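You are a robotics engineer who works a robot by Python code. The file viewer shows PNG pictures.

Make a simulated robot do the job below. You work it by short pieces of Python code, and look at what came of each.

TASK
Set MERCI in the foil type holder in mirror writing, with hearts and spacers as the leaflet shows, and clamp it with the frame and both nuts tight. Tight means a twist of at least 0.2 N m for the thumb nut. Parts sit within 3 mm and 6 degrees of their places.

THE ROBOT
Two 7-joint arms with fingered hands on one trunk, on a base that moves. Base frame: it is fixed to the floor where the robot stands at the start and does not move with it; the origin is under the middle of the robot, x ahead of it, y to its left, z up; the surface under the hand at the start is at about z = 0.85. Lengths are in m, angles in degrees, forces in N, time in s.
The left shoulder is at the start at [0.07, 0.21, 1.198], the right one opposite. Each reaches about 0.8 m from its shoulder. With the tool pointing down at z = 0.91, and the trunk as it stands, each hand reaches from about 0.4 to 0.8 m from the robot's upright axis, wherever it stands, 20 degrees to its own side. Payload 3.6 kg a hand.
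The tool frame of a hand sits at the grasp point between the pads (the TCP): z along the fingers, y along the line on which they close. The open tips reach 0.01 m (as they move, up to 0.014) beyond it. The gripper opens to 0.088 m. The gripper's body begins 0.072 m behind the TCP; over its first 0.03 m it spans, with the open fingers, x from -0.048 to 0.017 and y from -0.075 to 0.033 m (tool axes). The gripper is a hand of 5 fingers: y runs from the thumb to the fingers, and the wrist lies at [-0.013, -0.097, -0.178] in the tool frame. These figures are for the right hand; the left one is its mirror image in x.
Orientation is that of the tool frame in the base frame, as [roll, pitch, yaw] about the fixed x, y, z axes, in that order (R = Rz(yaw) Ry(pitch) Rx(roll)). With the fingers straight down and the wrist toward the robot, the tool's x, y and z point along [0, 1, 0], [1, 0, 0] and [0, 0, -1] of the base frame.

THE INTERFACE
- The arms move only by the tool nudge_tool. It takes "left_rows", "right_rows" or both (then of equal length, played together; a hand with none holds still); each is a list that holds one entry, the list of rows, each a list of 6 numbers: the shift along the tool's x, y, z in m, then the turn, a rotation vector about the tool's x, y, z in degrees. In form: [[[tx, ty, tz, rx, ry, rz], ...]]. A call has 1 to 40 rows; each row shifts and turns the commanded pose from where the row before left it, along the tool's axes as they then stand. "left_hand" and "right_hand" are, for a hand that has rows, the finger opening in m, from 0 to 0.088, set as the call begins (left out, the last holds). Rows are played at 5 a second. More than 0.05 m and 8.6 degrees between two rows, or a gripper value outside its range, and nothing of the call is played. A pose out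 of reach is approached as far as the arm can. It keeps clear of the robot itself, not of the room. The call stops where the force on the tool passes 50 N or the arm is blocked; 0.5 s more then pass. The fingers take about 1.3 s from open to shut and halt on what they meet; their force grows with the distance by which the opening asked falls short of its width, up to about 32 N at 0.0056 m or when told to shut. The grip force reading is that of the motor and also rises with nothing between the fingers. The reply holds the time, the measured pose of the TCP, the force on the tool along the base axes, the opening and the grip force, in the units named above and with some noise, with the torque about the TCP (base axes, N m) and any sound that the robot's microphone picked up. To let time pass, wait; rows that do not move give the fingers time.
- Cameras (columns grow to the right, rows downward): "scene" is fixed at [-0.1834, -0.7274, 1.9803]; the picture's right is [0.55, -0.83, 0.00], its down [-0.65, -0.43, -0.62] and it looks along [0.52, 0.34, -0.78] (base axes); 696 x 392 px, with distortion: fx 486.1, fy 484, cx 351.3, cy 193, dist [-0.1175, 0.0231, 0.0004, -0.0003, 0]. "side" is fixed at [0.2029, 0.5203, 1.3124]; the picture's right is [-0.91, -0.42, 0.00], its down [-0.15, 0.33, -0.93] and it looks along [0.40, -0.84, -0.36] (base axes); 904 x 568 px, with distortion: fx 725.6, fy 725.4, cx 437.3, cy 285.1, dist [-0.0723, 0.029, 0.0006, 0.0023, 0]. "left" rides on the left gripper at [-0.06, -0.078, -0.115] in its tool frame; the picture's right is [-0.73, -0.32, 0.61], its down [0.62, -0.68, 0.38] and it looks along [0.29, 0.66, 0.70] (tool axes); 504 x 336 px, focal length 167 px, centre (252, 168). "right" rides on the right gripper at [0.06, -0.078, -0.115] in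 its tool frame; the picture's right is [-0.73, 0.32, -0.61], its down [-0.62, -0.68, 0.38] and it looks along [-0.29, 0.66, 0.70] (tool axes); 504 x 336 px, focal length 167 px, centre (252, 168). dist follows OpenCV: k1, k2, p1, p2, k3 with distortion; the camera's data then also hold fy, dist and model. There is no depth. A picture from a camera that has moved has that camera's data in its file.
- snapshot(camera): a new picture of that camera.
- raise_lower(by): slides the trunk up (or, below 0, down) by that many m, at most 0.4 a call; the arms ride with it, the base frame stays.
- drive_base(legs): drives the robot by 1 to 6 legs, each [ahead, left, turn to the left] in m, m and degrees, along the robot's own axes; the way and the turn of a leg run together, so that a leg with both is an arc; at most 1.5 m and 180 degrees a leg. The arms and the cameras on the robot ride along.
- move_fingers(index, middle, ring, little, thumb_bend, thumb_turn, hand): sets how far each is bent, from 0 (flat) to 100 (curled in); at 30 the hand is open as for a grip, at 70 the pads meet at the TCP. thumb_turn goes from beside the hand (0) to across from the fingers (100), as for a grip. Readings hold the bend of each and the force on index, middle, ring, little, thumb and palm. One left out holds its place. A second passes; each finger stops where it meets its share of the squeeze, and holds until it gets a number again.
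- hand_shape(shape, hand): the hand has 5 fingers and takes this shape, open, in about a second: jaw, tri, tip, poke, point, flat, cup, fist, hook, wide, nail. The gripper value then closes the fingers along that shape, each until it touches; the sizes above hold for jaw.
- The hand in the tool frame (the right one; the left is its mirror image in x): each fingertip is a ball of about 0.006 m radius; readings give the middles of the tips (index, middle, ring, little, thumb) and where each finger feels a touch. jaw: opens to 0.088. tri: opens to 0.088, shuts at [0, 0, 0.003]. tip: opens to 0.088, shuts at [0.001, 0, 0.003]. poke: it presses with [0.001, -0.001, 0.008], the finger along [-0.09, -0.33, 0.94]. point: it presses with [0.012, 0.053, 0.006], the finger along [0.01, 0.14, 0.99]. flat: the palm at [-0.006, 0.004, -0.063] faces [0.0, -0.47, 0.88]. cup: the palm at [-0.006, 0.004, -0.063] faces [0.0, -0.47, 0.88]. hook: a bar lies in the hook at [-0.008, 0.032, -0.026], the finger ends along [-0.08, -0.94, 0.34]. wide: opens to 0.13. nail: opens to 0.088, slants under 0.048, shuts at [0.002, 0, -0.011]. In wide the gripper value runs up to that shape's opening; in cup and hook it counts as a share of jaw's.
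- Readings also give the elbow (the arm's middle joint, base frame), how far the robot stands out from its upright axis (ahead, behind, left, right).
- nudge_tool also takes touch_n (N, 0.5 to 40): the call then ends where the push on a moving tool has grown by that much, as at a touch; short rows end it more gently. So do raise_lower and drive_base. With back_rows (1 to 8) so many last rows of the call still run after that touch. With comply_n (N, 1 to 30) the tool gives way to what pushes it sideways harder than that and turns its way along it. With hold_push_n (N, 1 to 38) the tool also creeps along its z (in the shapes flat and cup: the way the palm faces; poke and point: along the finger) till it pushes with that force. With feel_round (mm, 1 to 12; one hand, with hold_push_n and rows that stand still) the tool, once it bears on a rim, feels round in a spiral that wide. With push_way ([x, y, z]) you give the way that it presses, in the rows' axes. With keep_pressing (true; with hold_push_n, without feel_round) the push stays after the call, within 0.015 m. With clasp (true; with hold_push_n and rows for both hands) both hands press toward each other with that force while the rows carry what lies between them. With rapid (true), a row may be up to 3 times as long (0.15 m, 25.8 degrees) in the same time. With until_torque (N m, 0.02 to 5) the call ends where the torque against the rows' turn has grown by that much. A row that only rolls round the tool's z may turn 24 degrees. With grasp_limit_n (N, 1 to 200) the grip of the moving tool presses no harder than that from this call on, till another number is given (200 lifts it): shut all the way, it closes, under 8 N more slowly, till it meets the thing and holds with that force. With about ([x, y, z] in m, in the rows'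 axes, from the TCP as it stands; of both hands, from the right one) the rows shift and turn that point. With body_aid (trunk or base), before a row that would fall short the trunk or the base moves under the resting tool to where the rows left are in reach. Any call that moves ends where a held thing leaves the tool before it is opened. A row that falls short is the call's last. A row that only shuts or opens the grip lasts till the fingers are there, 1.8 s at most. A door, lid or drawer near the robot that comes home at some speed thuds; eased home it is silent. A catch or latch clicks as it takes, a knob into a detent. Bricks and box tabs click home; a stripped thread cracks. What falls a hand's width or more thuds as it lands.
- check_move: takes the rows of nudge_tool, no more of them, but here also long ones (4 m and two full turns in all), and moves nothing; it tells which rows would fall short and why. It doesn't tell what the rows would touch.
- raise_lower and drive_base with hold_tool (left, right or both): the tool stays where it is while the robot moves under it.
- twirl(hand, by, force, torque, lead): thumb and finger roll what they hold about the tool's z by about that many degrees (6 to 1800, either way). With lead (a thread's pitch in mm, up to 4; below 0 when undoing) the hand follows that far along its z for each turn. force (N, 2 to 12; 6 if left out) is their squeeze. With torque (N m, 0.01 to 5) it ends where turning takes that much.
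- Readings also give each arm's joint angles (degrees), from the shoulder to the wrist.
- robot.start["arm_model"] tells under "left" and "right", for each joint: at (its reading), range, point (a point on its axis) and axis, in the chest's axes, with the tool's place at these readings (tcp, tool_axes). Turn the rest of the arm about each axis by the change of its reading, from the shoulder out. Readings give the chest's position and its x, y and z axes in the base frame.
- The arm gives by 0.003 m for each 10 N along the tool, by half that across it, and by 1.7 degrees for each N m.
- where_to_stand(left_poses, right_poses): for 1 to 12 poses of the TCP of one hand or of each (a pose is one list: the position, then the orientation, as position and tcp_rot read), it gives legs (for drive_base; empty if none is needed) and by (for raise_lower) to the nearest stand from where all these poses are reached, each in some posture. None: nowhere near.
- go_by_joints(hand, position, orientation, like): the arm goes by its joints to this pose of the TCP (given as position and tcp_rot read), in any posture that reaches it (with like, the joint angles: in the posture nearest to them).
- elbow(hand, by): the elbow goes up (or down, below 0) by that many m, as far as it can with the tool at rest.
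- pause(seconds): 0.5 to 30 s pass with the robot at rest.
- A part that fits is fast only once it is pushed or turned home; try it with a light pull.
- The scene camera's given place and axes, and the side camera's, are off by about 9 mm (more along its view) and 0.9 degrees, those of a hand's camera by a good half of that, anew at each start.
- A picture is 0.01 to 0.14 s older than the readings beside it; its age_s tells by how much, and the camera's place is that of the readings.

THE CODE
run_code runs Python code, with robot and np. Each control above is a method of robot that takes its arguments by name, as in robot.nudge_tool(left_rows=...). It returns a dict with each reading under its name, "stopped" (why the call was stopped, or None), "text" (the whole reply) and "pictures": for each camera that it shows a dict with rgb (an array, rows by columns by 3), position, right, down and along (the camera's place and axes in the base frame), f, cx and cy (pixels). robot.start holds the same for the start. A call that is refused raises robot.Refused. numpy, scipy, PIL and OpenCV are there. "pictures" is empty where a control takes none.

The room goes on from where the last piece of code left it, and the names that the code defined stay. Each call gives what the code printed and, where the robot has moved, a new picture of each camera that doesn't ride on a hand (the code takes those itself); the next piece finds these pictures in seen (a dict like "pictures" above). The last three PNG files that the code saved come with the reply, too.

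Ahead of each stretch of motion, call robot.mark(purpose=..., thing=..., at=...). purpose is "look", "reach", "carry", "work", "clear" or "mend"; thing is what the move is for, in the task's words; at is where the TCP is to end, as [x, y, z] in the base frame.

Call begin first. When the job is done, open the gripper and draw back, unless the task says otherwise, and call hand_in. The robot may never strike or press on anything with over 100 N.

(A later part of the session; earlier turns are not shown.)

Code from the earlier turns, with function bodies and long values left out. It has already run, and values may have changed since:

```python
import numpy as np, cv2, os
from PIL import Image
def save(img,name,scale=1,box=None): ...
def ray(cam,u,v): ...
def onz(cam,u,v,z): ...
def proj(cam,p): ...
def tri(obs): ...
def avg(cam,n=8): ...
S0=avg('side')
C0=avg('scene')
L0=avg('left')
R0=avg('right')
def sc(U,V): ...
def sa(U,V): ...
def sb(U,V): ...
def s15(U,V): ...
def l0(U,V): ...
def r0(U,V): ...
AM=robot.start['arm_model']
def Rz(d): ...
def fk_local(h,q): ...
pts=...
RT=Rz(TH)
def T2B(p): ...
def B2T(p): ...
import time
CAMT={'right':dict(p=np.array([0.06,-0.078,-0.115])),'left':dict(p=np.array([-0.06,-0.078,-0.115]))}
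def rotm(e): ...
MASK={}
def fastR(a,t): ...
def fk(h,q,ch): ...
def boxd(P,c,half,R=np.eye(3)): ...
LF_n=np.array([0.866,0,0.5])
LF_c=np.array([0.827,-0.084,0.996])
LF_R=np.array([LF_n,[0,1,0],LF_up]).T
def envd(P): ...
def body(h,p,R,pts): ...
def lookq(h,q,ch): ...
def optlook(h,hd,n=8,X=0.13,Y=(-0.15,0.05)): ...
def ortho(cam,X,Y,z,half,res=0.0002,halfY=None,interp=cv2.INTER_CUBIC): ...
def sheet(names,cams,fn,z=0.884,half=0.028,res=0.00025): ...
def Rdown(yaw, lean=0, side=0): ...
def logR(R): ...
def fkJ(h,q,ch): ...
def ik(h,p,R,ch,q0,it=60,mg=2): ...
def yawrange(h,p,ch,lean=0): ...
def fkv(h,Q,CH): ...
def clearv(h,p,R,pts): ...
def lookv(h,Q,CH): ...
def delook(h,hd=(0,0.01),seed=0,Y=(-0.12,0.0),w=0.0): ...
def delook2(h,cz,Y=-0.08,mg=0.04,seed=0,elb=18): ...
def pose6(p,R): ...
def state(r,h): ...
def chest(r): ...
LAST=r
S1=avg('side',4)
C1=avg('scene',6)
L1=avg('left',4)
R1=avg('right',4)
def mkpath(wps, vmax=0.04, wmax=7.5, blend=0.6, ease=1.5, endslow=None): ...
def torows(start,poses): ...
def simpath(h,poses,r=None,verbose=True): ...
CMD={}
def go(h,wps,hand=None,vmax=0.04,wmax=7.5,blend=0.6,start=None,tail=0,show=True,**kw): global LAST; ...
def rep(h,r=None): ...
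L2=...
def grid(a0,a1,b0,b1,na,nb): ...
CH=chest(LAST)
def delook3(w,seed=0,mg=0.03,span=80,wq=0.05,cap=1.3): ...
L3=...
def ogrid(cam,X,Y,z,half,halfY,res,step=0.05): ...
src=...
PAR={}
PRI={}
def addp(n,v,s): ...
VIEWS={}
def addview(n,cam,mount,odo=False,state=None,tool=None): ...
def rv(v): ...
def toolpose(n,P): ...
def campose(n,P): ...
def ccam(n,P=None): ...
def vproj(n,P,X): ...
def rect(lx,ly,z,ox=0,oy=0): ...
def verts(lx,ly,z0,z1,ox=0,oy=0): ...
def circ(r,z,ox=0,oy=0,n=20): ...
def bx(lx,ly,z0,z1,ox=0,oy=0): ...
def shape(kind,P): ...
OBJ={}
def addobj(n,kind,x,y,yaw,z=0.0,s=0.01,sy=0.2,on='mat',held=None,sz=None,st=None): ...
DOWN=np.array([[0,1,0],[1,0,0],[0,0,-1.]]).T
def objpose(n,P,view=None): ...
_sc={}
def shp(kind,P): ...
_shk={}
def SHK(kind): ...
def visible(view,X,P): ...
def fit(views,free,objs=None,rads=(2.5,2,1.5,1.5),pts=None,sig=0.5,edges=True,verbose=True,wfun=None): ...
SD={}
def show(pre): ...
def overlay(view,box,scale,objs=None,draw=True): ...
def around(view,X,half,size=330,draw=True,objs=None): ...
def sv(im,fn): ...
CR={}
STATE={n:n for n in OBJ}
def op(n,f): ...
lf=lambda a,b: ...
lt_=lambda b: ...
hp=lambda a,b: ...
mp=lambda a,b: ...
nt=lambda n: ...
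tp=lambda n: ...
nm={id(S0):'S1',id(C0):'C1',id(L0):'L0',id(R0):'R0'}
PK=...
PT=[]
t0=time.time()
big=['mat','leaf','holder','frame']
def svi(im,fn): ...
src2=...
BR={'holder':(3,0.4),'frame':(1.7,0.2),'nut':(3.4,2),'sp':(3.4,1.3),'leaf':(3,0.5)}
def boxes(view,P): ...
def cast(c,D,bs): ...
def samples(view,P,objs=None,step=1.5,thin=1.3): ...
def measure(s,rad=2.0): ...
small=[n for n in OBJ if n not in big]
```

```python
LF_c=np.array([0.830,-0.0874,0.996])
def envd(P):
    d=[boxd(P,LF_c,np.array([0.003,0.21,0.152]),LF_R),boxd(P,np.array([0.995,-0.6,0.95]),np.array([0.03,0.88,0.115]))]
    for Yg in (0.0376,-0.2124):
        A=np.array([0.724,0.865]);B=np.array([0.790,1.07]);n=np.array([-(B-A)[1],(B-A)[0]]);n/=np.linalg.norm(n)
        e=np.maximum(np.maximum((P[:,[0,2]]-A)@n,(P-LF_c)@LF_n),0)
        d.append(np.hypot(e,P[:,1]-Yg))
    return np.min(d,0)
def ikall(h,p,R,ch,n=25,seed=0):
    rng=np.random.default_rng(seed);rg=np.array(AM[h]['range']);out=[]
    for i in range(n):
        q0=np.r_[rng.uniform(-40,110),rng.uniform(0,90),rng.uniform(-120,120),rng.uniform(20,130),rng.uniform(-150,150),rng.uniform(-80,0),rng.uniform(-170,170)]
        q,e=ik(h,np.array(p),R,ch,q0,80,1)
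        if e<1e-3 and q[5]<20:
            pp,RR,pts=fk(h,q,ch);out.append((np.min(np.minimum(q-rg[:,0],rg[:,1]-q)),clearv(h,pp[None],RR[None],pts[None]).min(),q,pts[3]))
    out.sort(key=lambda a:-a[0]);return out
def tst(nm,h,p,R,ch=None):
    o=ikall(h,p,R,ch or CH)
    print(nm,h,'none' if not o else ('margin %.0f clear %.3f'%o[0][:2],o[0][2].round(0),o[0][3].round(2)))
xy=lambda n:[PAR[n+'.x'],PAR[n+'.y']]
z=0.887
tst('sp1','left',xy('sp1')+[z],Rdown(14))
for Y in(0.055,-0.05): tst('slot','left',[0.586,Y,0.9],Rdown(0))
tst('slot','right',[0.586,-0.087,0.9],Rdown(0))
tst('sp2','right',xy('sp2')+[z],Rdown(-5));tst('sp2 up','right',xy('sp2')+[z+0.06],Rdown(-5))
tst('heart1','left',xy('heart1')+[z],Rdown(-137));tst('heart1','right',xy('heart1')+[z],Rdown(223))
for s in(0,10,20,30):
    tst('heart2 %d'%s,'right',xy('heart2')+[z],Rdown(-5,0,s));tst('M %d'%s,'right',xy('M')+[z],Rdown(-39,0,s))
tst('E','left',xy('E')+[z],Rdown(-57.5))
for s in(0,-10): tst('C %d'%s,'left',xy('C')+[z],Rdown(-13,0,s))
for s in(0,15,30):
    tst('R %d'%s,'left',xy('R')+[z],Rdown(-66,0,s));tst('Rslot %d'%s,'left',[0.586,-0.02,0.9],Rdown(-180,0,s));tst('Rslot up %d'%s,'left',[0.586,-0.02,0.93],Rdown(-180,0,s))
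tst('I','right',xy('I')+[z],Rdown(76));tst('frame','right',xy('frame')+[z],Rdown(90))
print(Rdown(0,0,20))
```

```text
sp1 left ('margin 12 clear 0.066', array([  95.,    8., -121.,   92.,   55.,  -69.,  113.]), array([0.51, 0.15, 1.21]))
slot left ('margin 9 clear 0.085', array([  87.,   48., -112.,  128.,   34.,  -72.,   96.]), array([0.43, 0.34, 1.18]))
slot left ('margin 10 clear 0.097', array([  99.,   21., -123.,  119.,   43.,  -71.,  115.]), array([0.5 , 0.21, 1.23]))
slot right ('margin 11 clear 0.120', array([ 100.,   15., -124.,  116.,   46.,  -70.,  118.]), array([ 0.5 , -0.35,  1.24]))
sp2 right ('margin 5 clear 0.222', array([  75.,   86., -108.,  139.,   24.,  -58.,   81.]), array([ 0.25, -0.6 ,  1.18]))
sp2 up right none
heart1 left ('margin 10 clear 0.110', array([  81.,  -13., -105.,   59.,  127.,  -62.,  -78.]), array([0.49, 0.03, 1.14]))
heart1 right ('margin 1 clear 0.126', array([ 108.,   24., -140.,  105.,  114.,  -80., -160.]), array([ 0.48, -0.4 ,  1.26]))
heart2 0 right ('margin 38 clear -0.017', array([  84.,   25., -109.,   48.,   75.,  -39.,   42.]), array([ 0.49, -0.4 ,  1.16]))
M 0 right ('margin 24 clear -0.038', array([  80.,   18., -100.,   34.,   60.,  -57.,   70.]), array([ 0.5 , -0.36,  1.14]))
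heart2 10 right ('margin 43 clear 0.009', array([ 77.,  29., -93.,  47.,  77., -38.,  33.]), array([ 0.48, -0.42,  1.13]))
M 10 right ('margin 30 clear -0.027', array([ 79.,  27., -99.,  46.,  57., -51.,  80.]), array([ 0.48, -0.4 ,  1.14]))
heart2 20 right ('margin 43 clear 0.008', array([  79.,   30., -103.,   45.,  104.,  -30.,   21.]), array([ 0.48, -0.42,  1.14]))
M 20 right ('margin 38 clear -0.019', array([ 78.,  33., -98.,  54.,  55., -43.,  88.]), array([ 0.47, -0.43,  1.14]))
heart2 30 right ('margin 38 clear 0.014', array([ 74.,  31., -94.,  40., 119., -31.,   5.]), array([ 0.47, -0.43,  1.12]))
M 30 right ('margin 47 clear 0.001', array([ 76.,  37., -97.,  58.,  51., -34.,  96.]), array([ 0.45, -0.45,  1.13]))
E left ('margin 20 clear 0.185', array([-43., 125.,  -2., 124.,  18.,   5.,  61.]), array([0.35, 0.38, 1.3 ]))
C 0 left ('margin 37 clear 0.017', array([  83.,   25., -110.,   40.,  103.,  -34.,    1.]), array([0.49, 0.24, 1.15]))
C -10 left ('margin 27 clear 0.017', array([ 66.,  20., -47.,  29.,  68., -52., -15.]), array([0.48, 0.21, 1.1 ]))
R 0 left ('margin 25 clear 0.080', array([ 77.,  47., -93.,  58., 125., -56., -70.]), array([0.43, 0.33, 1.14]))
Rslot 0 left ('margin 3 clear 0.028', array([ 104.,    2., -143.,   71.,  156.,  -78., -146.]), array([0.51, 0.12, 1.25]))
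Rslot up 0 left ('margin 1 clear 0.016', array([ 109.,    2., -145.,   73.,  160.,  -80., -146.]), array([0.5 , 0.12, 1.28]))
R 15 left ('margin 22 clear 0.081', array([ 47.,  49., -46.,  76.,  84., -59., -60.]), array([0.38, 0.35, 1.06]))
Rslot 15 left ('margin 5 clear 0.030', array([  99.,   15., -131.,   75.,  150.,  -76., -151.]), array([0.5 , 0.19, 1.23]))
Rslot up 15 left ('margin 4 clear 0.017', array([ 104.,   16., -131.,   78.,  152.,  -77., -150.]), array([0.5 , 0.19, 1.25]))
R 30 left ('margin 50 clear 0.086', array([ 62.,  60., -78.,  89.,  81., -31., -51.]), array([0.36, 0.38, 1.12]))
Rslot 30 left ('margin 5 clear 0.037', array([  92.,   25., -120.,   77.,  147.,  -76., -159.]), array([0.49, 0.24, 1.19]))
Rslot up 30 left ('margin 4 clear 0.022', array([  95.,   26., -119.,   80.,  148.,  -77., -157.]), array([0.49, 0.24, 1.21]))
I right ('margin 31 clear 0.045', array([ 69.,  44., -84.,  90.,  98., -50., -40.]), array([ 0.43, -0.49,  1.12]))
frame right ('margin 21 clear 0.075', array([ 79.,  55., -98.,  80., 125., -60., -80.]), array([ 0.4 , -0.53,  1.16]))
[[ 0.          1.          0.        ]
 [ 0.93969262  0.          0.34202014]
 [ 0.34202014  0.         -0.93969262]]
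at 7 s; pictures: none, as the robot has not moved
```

```python
def mark(purpose,thing,p): robot.mark(purpose=purpose,thing=thing,at=[float(a) for a in T2B(p)])
def chk(h,wps,start=None,mg=0.03,**kw):
    s=start or CMD.get(h) or state(LAST,h); poses=mkpath([s]+wps,**kw)
    qs,cl,er=simpath(h,poses); c=robot.check_move(**{h+'_rows':[torows(s,poses)]})
    ok='every row is in reach' in c['text']
    print(c['text'] if not ok else 'in reach', 'rows',len(poses))
    return ok and cl.min()>mg
pre=np.array([*xy('sp1'),0.93]); 
wps=[(np.array([0.84,-0.02,1.185]),Rdown(15,-20,-25)),(np.array([0.72,-0.04,1.20]),Rdown(10,-20,-10)),(np.array([0.64,-0.07,1.13]),Rdown(10,-20,0)),(np.array([0.645,-0.08,1.0]),Rdown(14,-8,0)),(pre,Rdown(14.5))]
if chk('left',wps):
    mark('reach','spacer',pre)
    LAST=robot.hand_shape(shape='tip',hand='left'); print(LAST['left_fingertips'],LAST['left_finger_gap'])
    go('left',wps,hand=0.036); print(LAST['left_fingertips'],LAST['left_bend'])
    L4=avg('left',4); save(L4['rgb'],'a.png',3)
```

```text
min clear 0.033 at 6 of 18 max err 0.0004 q end [ 112.    1. -134.   95.   70.  -57.  118.]
in reach rows 18
[[0.0004, 0.0481, 0.0019], [0.0081, -0.0023, -0.0362], [0.0208, -0.0068, -0.0418], [0.0317, -0.008, -0.048], [0.0, -0.0503, 0.0006]] 0.0858
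left t 13.4 stop None p [ 0.6769 -0.0832  0.9305] yaw 14.7 z [ 0.009 -0.005 -1.   ] F [-0.6 -0.8  0.2] T [0.01, 0.01, -0.02] gap 0.0348 ff [0.0, 0.1, 0.1, 0.1, 0.0, 0.0] q [ 104.    8. -124.   96.   62.  -67.  114.]
    ["left joints allow a turn about the tool's z of: [60.0, -60.0]"]
[[0.0003, 0.0241, 0.0047], [0.0074, -0.0023, -0.0396], [0.0213, -0.006, -0.0461], [0.0301, -0.0077, -0.0522], [0.0005, -0.0249, 0.0032]] [53.0, 93.0, 95.0, 96.0, 54.0, 100.0]
at 13 s; pictures: scene, side, a.png
```

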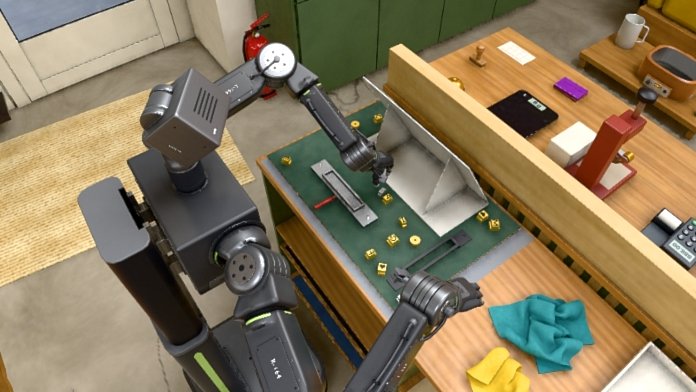

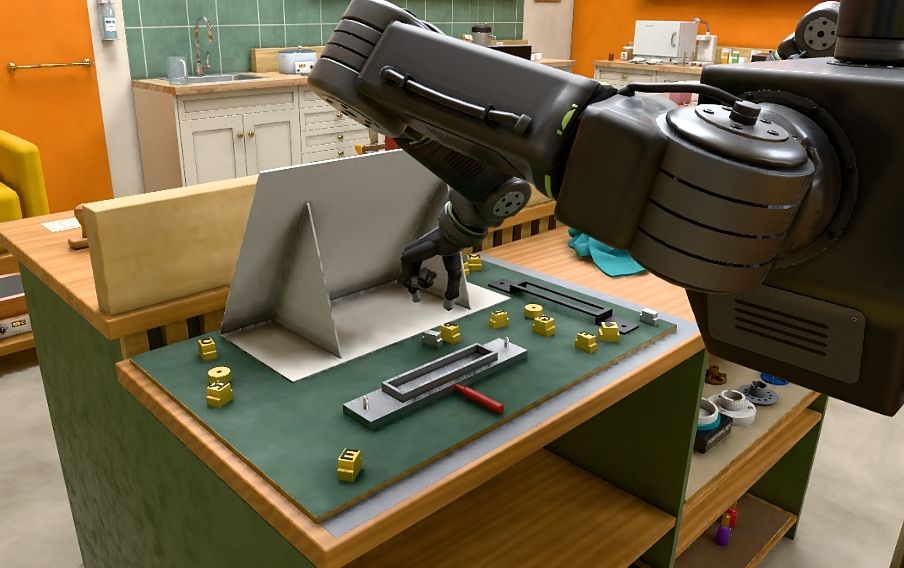

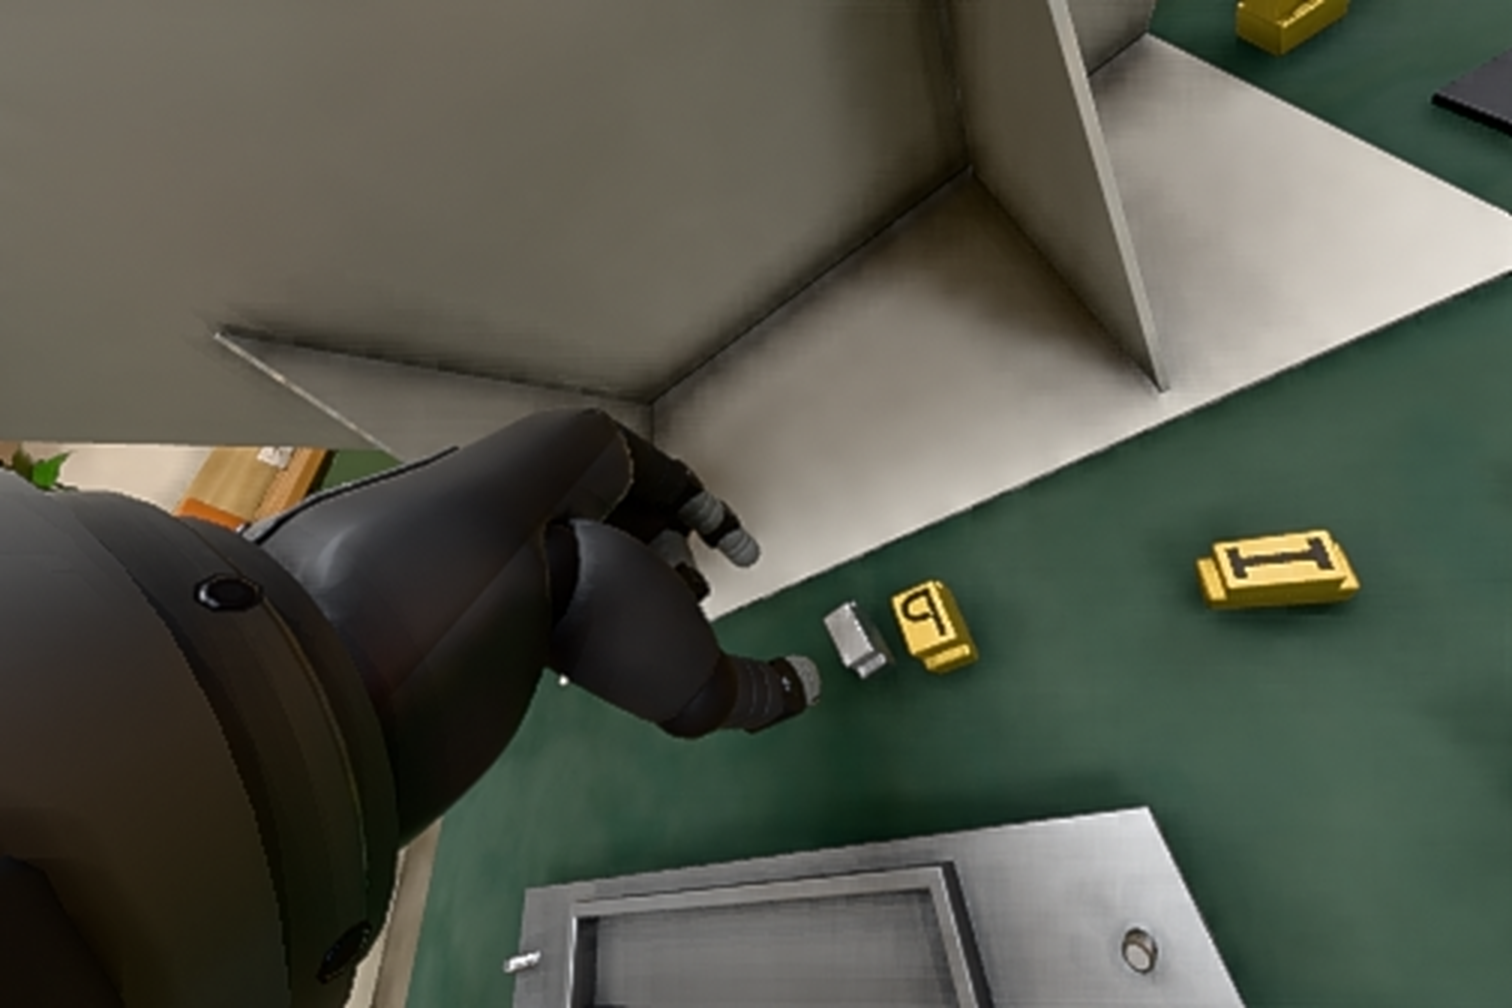

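```python
src3=r'''
def handmask(h,r=None,extra=2):
    r=r or LAST
    m=np.zeros((336,504),np.uint8)
    poly=np.array([(0,465),(240,520),(450,440),(560,400),(625,410),(700,465),(700,520),(720,600),(735,660),(740,720),(690,745),(560,680),(500,760),(400,850),(370,1008),(0,1008)])/3.
    if h=='right': poly[:,0]=504-poly[:,0]
    cv2.fillPoly(m,[poly.round().astype(np.int32)],1)
    mm=[PAR[f'm.{h}.{k}'] for k in range(6)];pc=CAMT[h]['p']+CR[h]@mm[:3];Rc=CR[h]@rv(mm[3:])
    tips=np.array(r[h+'_fingertips'])
    for i,t in enumerate(tips):
        back=np.array([0,-0.02,-0.035]) if i==4 else np.array([0,0.022,-0.03])
        if i in(1,2,3) and t[2]<-0.025: back=np.array([0,0.02,0.0])
        for s in np.linspace(0,1,12):
            q=(t+s*back-pc)@Rc;u=166.7*q[:2]/q[2]+[252,168]
            cv2.circle(m,(int(u[0]),int(u[1])),int(np.ceil(166.7*(0.0065+0.005*s)/q[2]*1.1)),1,-1)
    return cv2.dilate(m,np.ones((2*extra+1,2*extra+1),np.uint8))>0
NV=[10]
def look(h,n=4):
    c=avg(h,n);NV[0]+=1;nm=h[0].upper()+str(NV[0])
    addview(nm,c,h);VIEWS[nm]['mask']=handmask(h);VIEWS[nm]['tips']=np.array(LAST[h+'_fingertips'])
    return nm
def tipuv(view,i):
    pt,Rt=toolpose(view,PAR);return vproj(view,PAR,(pt+Rt@VIEWS[view]['tips'][i])[None])[0]
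'''
exec(src3)
ps=np.array([robot.snapshot(camera='left')['pictures']['left']['position'] for i in range(6)]);print(ps.std(0))
v=look('left');print(v)
fit([v],[f'v.{v}.{k}' for k in range(6)]+[f'm.left.{k}' for k in range(3)],rads=(3,2.5))
fit(list(VIEWS),lambda k:True,pts=PT,rads=(2,1.5,1.5,1.5))
show(('m.left','v.'+v,'z0','holder','h.','t.','w.sp','sp1'))
im=overlay(v,(215,155,345,245),11)
for i in(0,4):
    u=(tipuv(v,i)-[215,155])*11;pt,Rt=toolpose(v,PAR);c,Rc=campose(v,PAR);d=((pt+Rt@VIEWS[v]['tips'][i])-c)@Rc[:,2]
    cv2.circle(im,(int(u[0]),int(u[1])),int(166.7*0.006/d*11),(0,255,255),1)
svi(im,'a.png');svi(overlay(v,(160,255,430,336),5.5),'b.png')
S2=avg('side',2);addview('S2',S2,'side');p,R=state(LAST,'left')
im=overlay('S2',(390,260,490,355),12)
for i in(0,4):
    X=p+R@np.array(LAST['left_fingertips'][i]);u=(vproj('S2',PAR,X[None])[0]-[390,260])*12;c,Rc=campose('S2',PAR)
    cv2.circle(im,(int(u[0]),int(u[1])),int(725*0.006/((X-c)@Rc[:,2])*12),(0,255,255),1)
svi(im,'c.png');del VIEWS['S2']
```

```text
[0.00000000e+00 0.00000000e+00 2.22044605e-16]
L11
median px {'L11': (0.26, 618)}
median px {'S1': (0.12, 1475), 'C1': (0.12, 811), 'L0': (0.11, 530), 'R0': (0.17, 907), 'L1': (0.09, 739), 'R1': (0.14, 676), 'L2': (0.16, 277), 'L3': (0.13, 61), 'L11': (0.13, 608), 'ptS1': (0.36, 30), 'ptC1': (0.26, 24), 'ptL0': (0.26, 14), 'ptR0': (0.31, 22), 'ptL1': (0.21, 18), 'ptR1': (0.5, 12), 'ptL2': (0.58, 10), 'ptL3': (0.54, 4)}
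{'m.left.0': (-1.1, 1.02), 'm.left.1': (-3.2, 0.71), 'm.left.2': (-6.8, 1.35), 'm.left.3': (-0.09, 0.06), 'm.left.4': (-0.08, 0.07), 'm.left.5': (0.14, 0.09), 'z0': (861.4, 1.33), 'h.W': (52.2, 0.2), 'h.L': (271.3, 0.52), 'h.H': (12.2, 0.19), 'h.Hw': (11.7, 0.19), 'h.Wo': (38.6, 0.39), 'h.Lo': (164.6, 0.46), 'h.Wi': (29.5, 0.37), 'h.Li': (156.2, 0.6), 'h.pitch': (238.0, 4.0), 'h.sh': (14.0, 4.0), 't.lb': (27.6, 0.16), 't.hb': (10.3, 0.19), 't.lt': (21.4, 0.12), 't.H': (21.3, 0.14), 't.Hs': (19.0, 0.18), 'w.sp': (12.5, 0.17), 'holder.x': (586.2, 1.12), 'holder.y': (-15.9, 0.62), 'holder.a': (-0.45, 0.11), 'sp1.x': (677.1, 1.08), 'sp1.y': (-84.9, 0.59), 'sp1.a': (14.37, 1.03), 'v.L11.0': (0.0, 0.25), 'v.L11.1': (0.1, 0.26), 'v.L11.2': (0.2, 0.27), 'v.L11.3': (-0.02, 0.05), 'v.L11.4': (0.01, 0.06), 'v.L11.5': (0.01, 0.05)}
at 13 s; pictures: a.png, b.png, c.png
```

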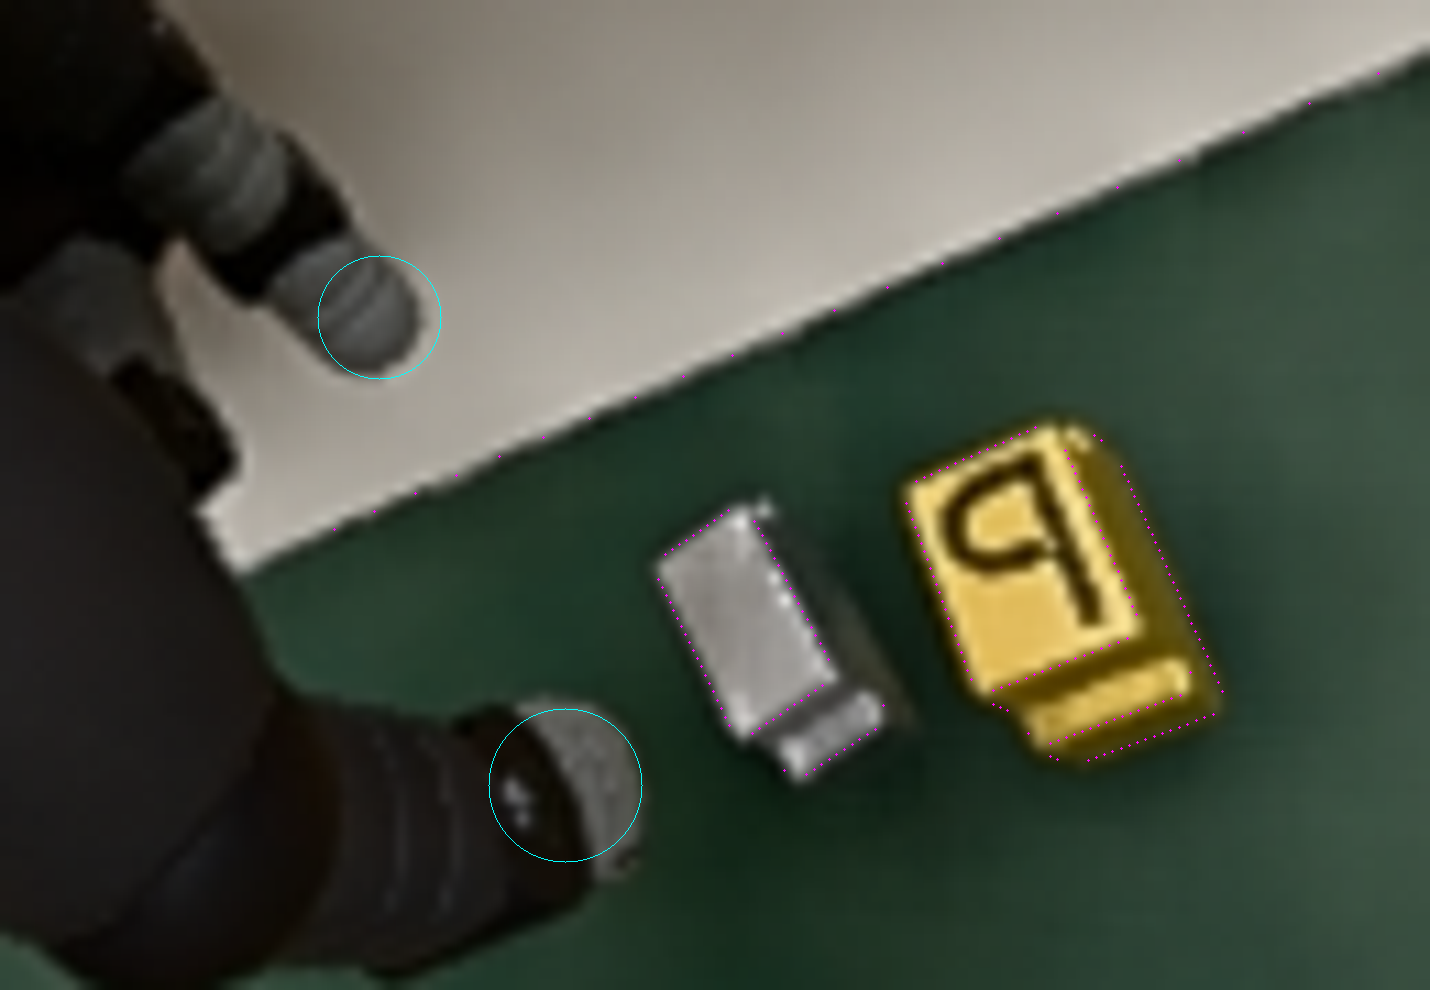

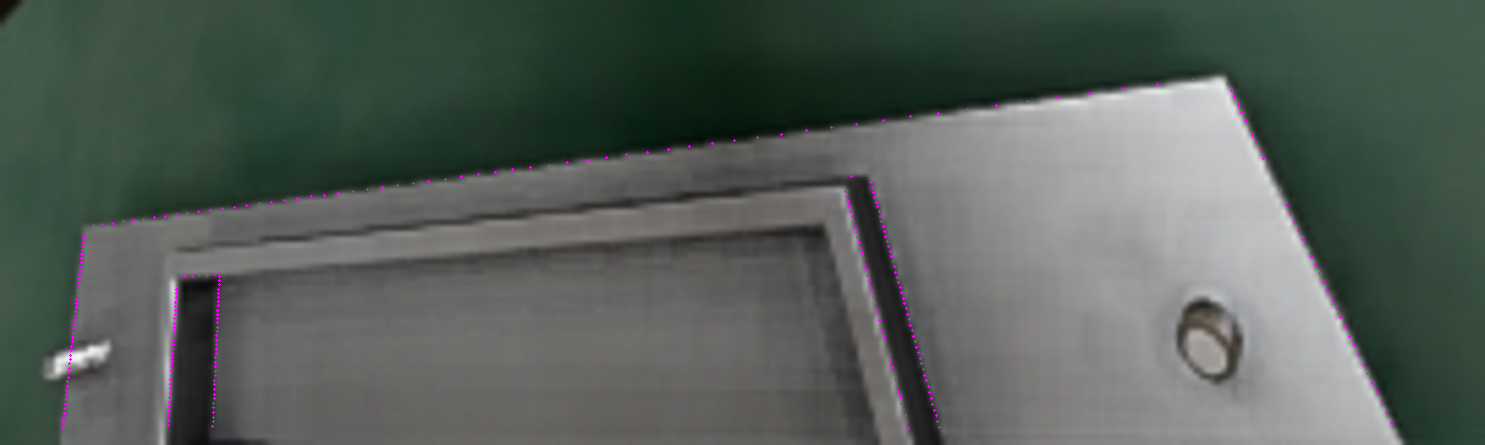

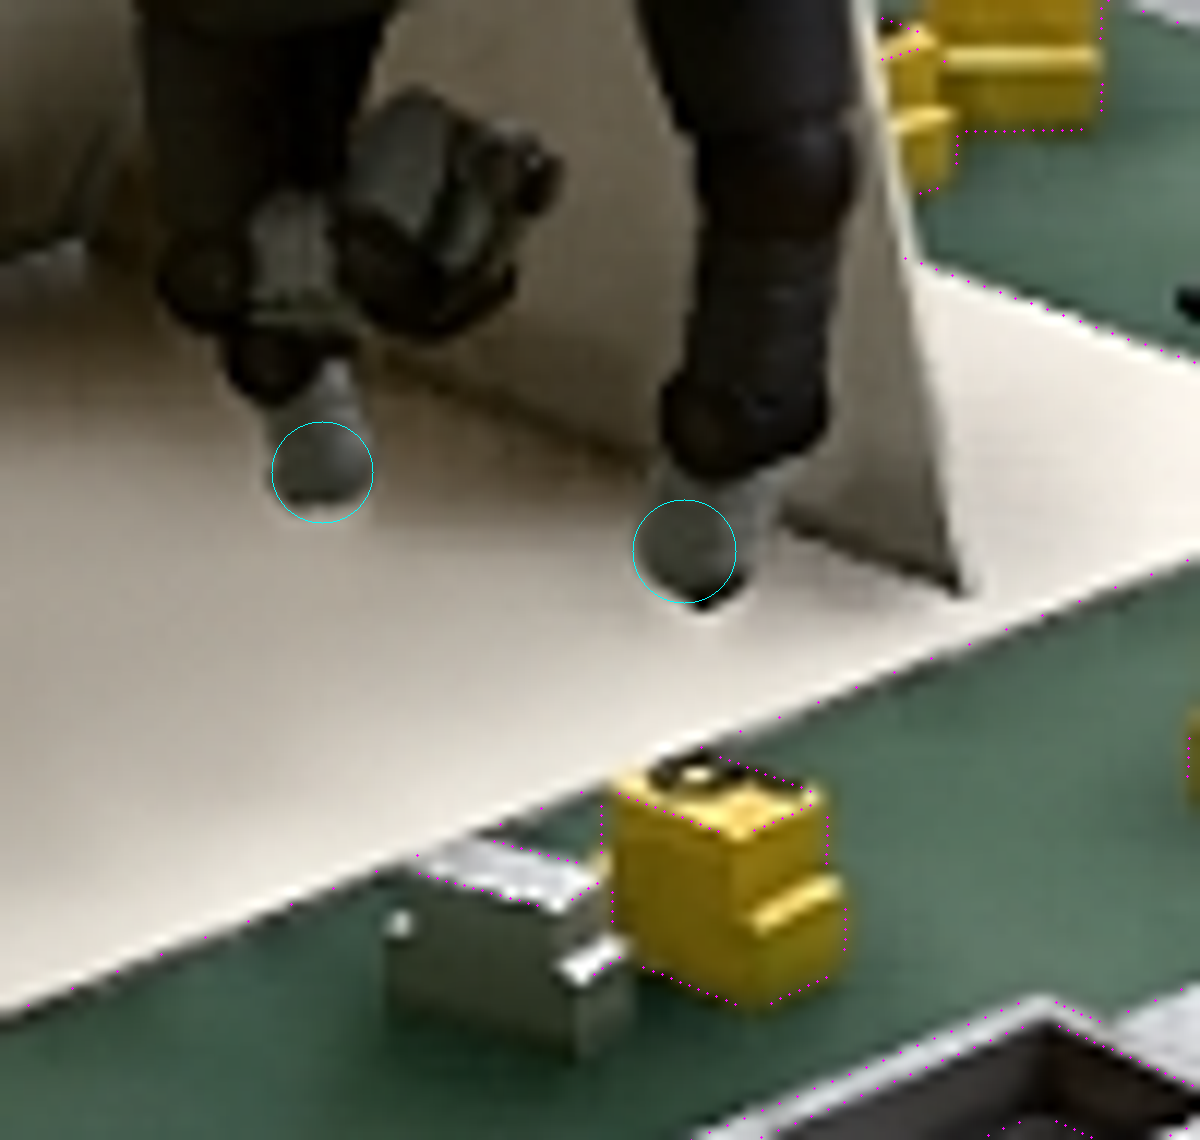

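```python
def comp(h,p,R):
    pm,Rm=state(LAST,h);pc,Rc=CMD[h]
    return np.array(p)-(pm-pc),(Rc@Rm.T)@R
def err(h,p,R):
    pm,Rm=state(LAST,h);print('   err mm',((pm-p)*1000).round(1),'deg',np.degrees(logR(Rm@R.T)).round(2),' vs cmd',((pm-CMD[h][0])*1000).round(1))
def objd(n): return np.degrees(PAR[n+'.a'])
gp=np.array([*xy('sp1'),PAR['z0']+0.021]);gR=Rdown(objd('sp1'))
gp=gp-gR@np.array([0.0004,-0.0004,0])
mark('reach','spacer',gp)
go('left',[comp('left',gp,gR)],vmax=0.014,tail=1);err('left',gp,gR)
v=look('left');fit([v],[f'v.{v}.{k}' for k in range(6)],rads=(2,1.5));show('v.'+v)
svi(overlay(v,(215,155,345,245),10),'a.png')
S2=avg('side',2);save(S2['rgb'],'b.png',12,(390,290,490,365))
```

```text
left t 14.7 stop None p [ 0.6767 -0.0872  0.8842] yaw 14.2 z [-0.004  0.003 -1.   ] F [-0.2 -0.5  0. ] T [0.01, -0.02, -0.01] gap 0.0348 ff [0.0, 0.0, 0.0, 0.0, 0.0, 0.1] q [  96.    7. -123.   91.   56.  -67.  114.]
    ["left joints allow a turn about the tool's z of: [60.0, -60.0]"]
   err mm [-0.9 -2.   1.8] deg [ 0.14  0.24 -0.17]  vs cmd [-1.  -0.6  2.3]
median px {'L12': (0.19, 592)}
{'v.L12.0': (0.2, 0.06), 'v.L12.1': (-0.3, 0.07), 'v.L12.2': (0.2, 0.12), 'v.L12.3': (0.05, 0.05), 'v.L12.4': (0.03, 0.06), 'v.L12.5': (-0.05, 0.03)}
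at 15 s; pictures: scene, side, a.png, b.png
```

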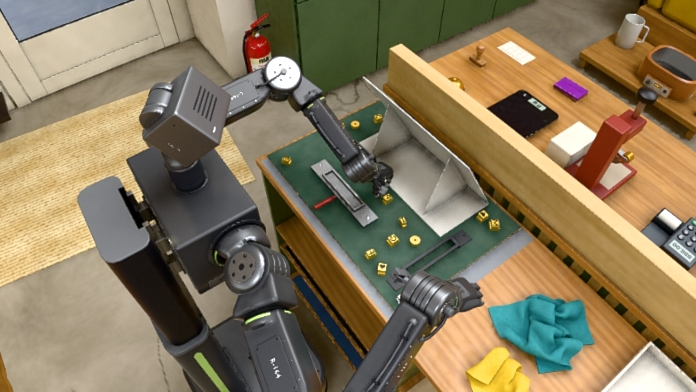

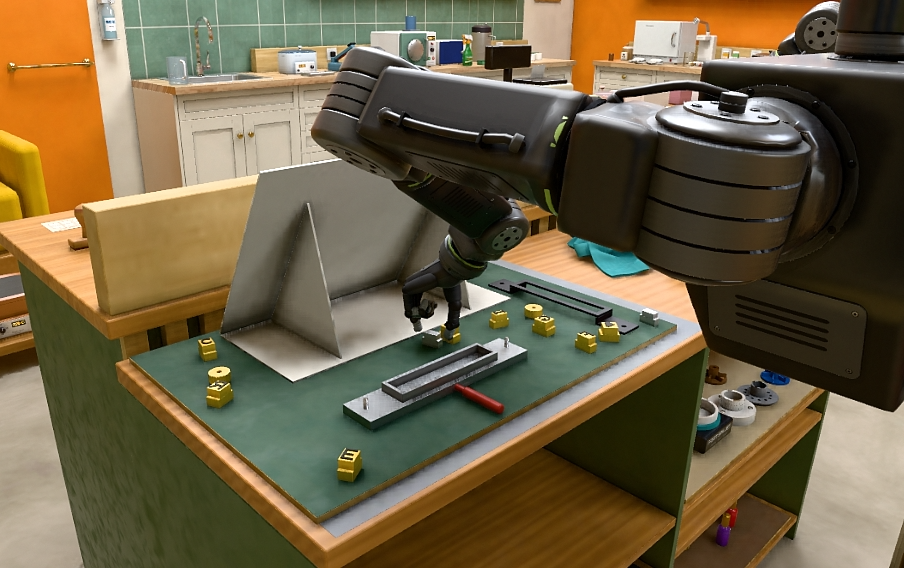

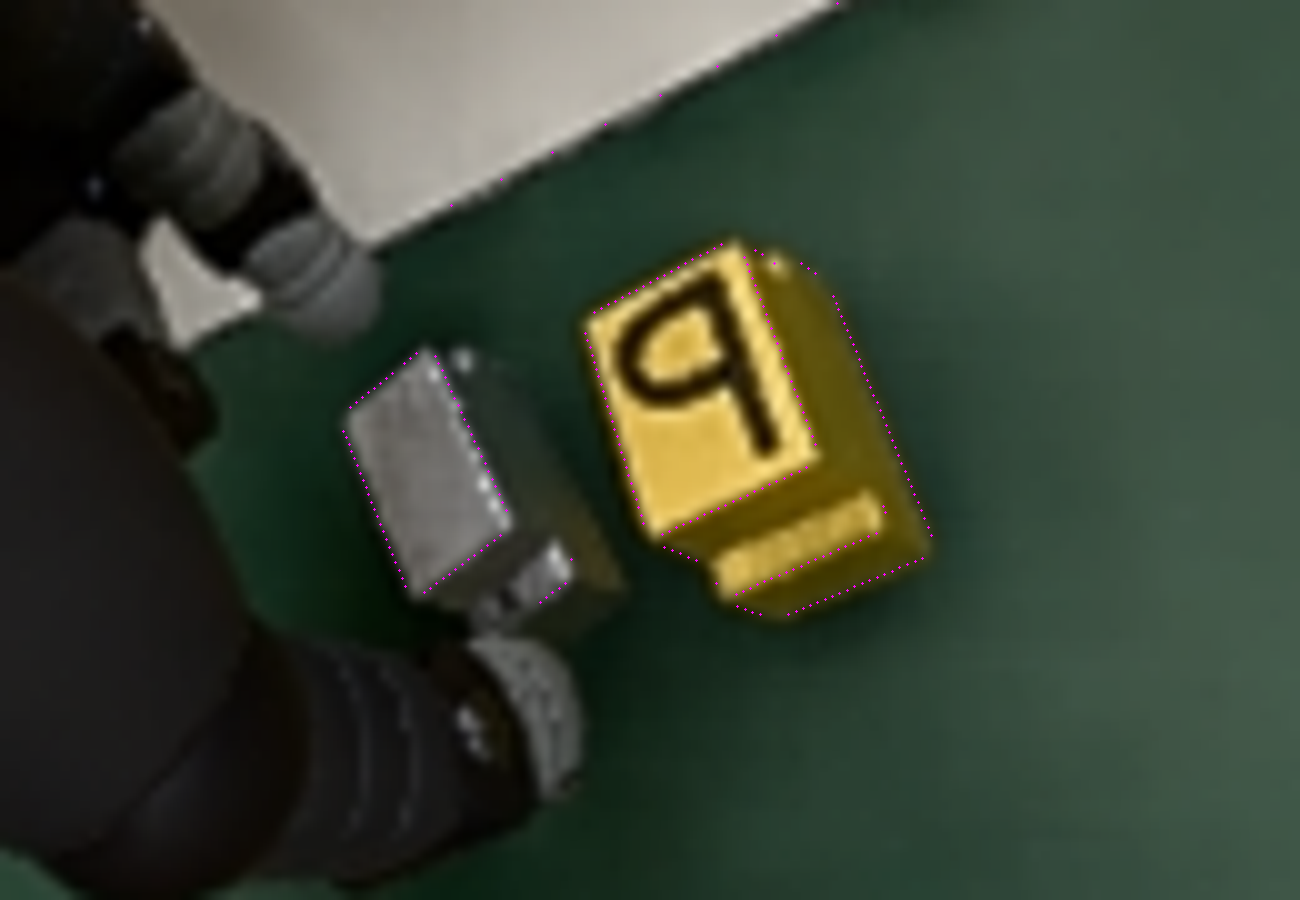

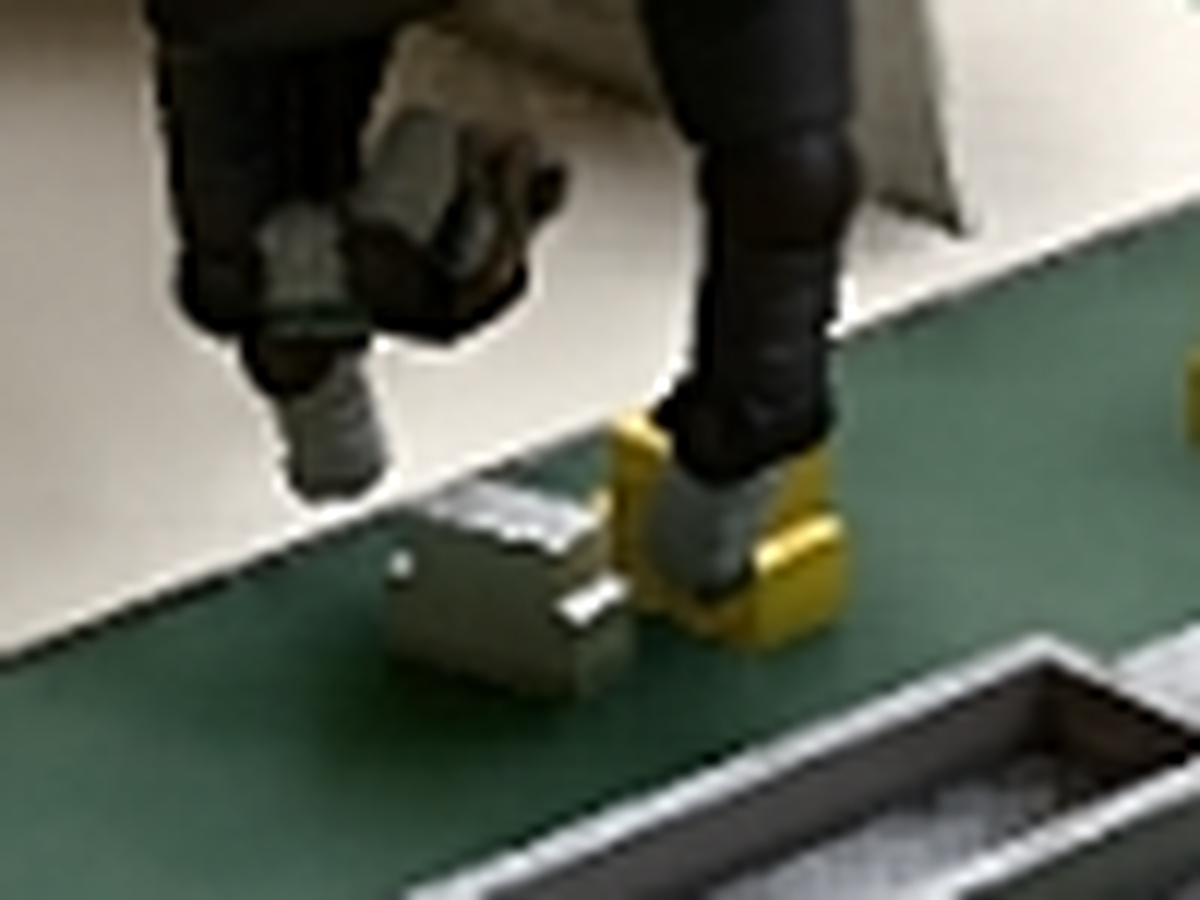

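```python
r=robot.snapshot(camera='left');c=r['pictures']['left'];print(c['position']-VIEWS[v]['cam']['position'])
go('left',[comp('left',gp,gR)],vmax=0.003,blend=0.3,tail=1,hand=0.031);err('left',gp,gR);print(LAST['left_fingertips'])
```

```text
[0. 0. 0.]
left t 15.9 stop None p [ 0.6771 -0.0827  0.881 ] yaw 14.2 z [-0.004  0.003 -1.   ] F [ 0.2  1.1 -0.2] T [0.02, -0.01, 0.01] gap 0.0304 ff [0.0, 0.0, 0.0, 0.1, 0.1, 0.0] q [  96.    8. -123.   91.   56.  -67.  114.]
    ["left joints allow a turn about the tool's z of: [60.0, -60.0]"]
   err mm [-0.5  2.4 -1.4] deg [ 0.14  0.24 -0.17]  vs cmd [-1.5  1.8  0.8]
[[0.0, 0.0218, 0.0044], [0.0074, -0.0023, -0.0396], [0.0213, -0.006, -0.0461], [0.0315, -0.0069, -0.0522], [0.0, -0.0229, 0.0019]]
at 16 s; pictures: scene, side
```

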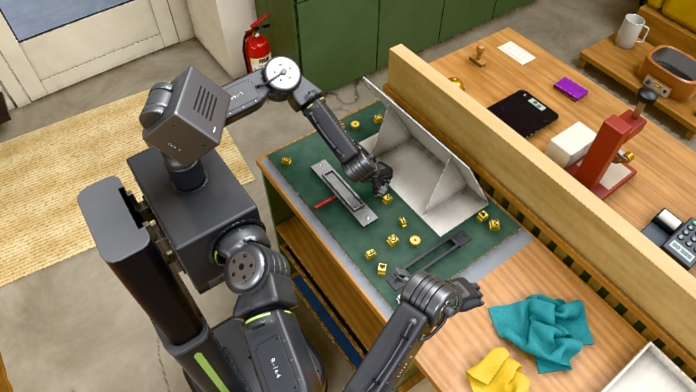

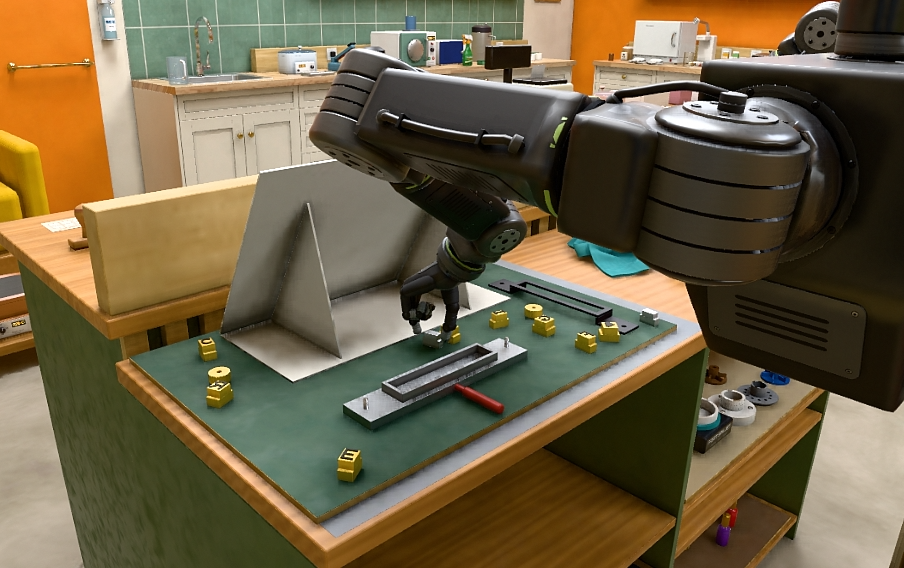

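```python
print(LAST['left_joint angles'],LAST['chest position'],LAST['chest axes'],LAST['robot x, y, heading'])
for i in range(2):
    LAST=robot.pause(seconds=0.5);rep('left');err('left',gp,gR);print(LAST['left_joint angles'],LAST['chest position'],LAST['chest axes'],LAST['robot x, y, heading'],LAST['left_fingertips'])
v=look('left');fit([v],[f'v.{v}.{k}' for k in range(6)],rads=(2,1.5));show('v.'+v)
print(toolpose(v,PAR)[0])
svi(overlay(v,(215,155,345,245),10),'a.png')
S2=avg('side',2);save(S2['rgb'],'b.png',12,(390,290,490,365))
```

```text
[95.8, 7.7, -123.3, 91.4, 55.5, -67.2, 114.0] [0.0943, -0.1261, 1.1995] [[0.9329, -0.3601, -0.0021], [0.3601, 0.9329, 0.0017], [0.0014, -0.0023, 1.0]] [0.0921, -0.1253, -21.1]
left t 16.4 stop None p [ 0.6772 -0.0827  0.8812] yaw 14.2 z [-0.004  0.003 -1.   ] F [-0.4  0.   0.2] T [0.01, 0.0, 0.03] gap 0.0296 ff [0.1, 0.1, 0.0, 0.0, 0.0, 0.1] q [  96.    8. -123.   91.   56.  -67.  114.]
   err mm [-0.4  2.5 -1.2] deg [ 0.14  0.24 -0.17]  vs cmd [-1.4  1.9  1. ]
[95.8, 7.7, -123.3, 91.4, 55.5, -67.2, 114.0] [0.0943, -0.1261, 1.1995] [[0.9329, -0.3601, -0.0021], [0.3601, 0.9329, 0.0017], [0.0013, -0.0023, 1.0]] [0.0921, -0.1253, -21.1] [[0.0001, 0.0212, 0.0049], [0.0074, -0.0023, -0.0396], [0.0213, -0.006, -0.0461], [0.0315, -0.0069, -0.0522], [-0.0001, -0.0218, 0.0027]]
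left t 16.9 stop None p [ 0.6771 -0.0827  0.8812] yaw 14.2 z [-0.004  0.003 -1.   ] F [-0.9  0.1  0.3] T [-0.02, 0.01, 0.01] gap 0.0296 ff [0.1, 0.0, 0.1, 0.0, 0.0, 0.1] q [  96.    8. -123.   91.   56.  -67.  114.]
   err mm [-0.5  2.4 -1.2] deg [ 0.14  0.24 -0.17]  vs cmd [-1.5  1.8  1. ]
[95.8, 7.7, -123.3, 91.4, 55.5, -67.2, 114.0] [0.0943, -0.1261, 1.1995] [[0.9329, -0.3601, -0.0021], [0.3601, 0.9329, 0.0017], [0.0013, -0.0023, 1.0]] [0.0921, -0.1253, -21.1] [[0.0001, 0.0212, 0.0049], [0.0074, -0.0023, -0.0396], [0.0213, -0.006, -0.0461], [0.0315, -0.0069, -0.0522], [-0.0001, -0.0218, 0.0027]]
median px {'L13': (0.21, 482)}
{'v.L13.0': (1.6, 0.08), 'v.L13.1': (1.9, 0.11), 'v.L13.2': (1.1, 0.16), 'v.L13.3': (-0.03, 0.05), 'v.L13.4': (0.05, 0.06), 'v.L13.5': (-0.02, 0.04)}
[ 0.6775018  -0.08243974  0.88233284]
at 17 s; pictures: scene, side, a.png, b.png
```

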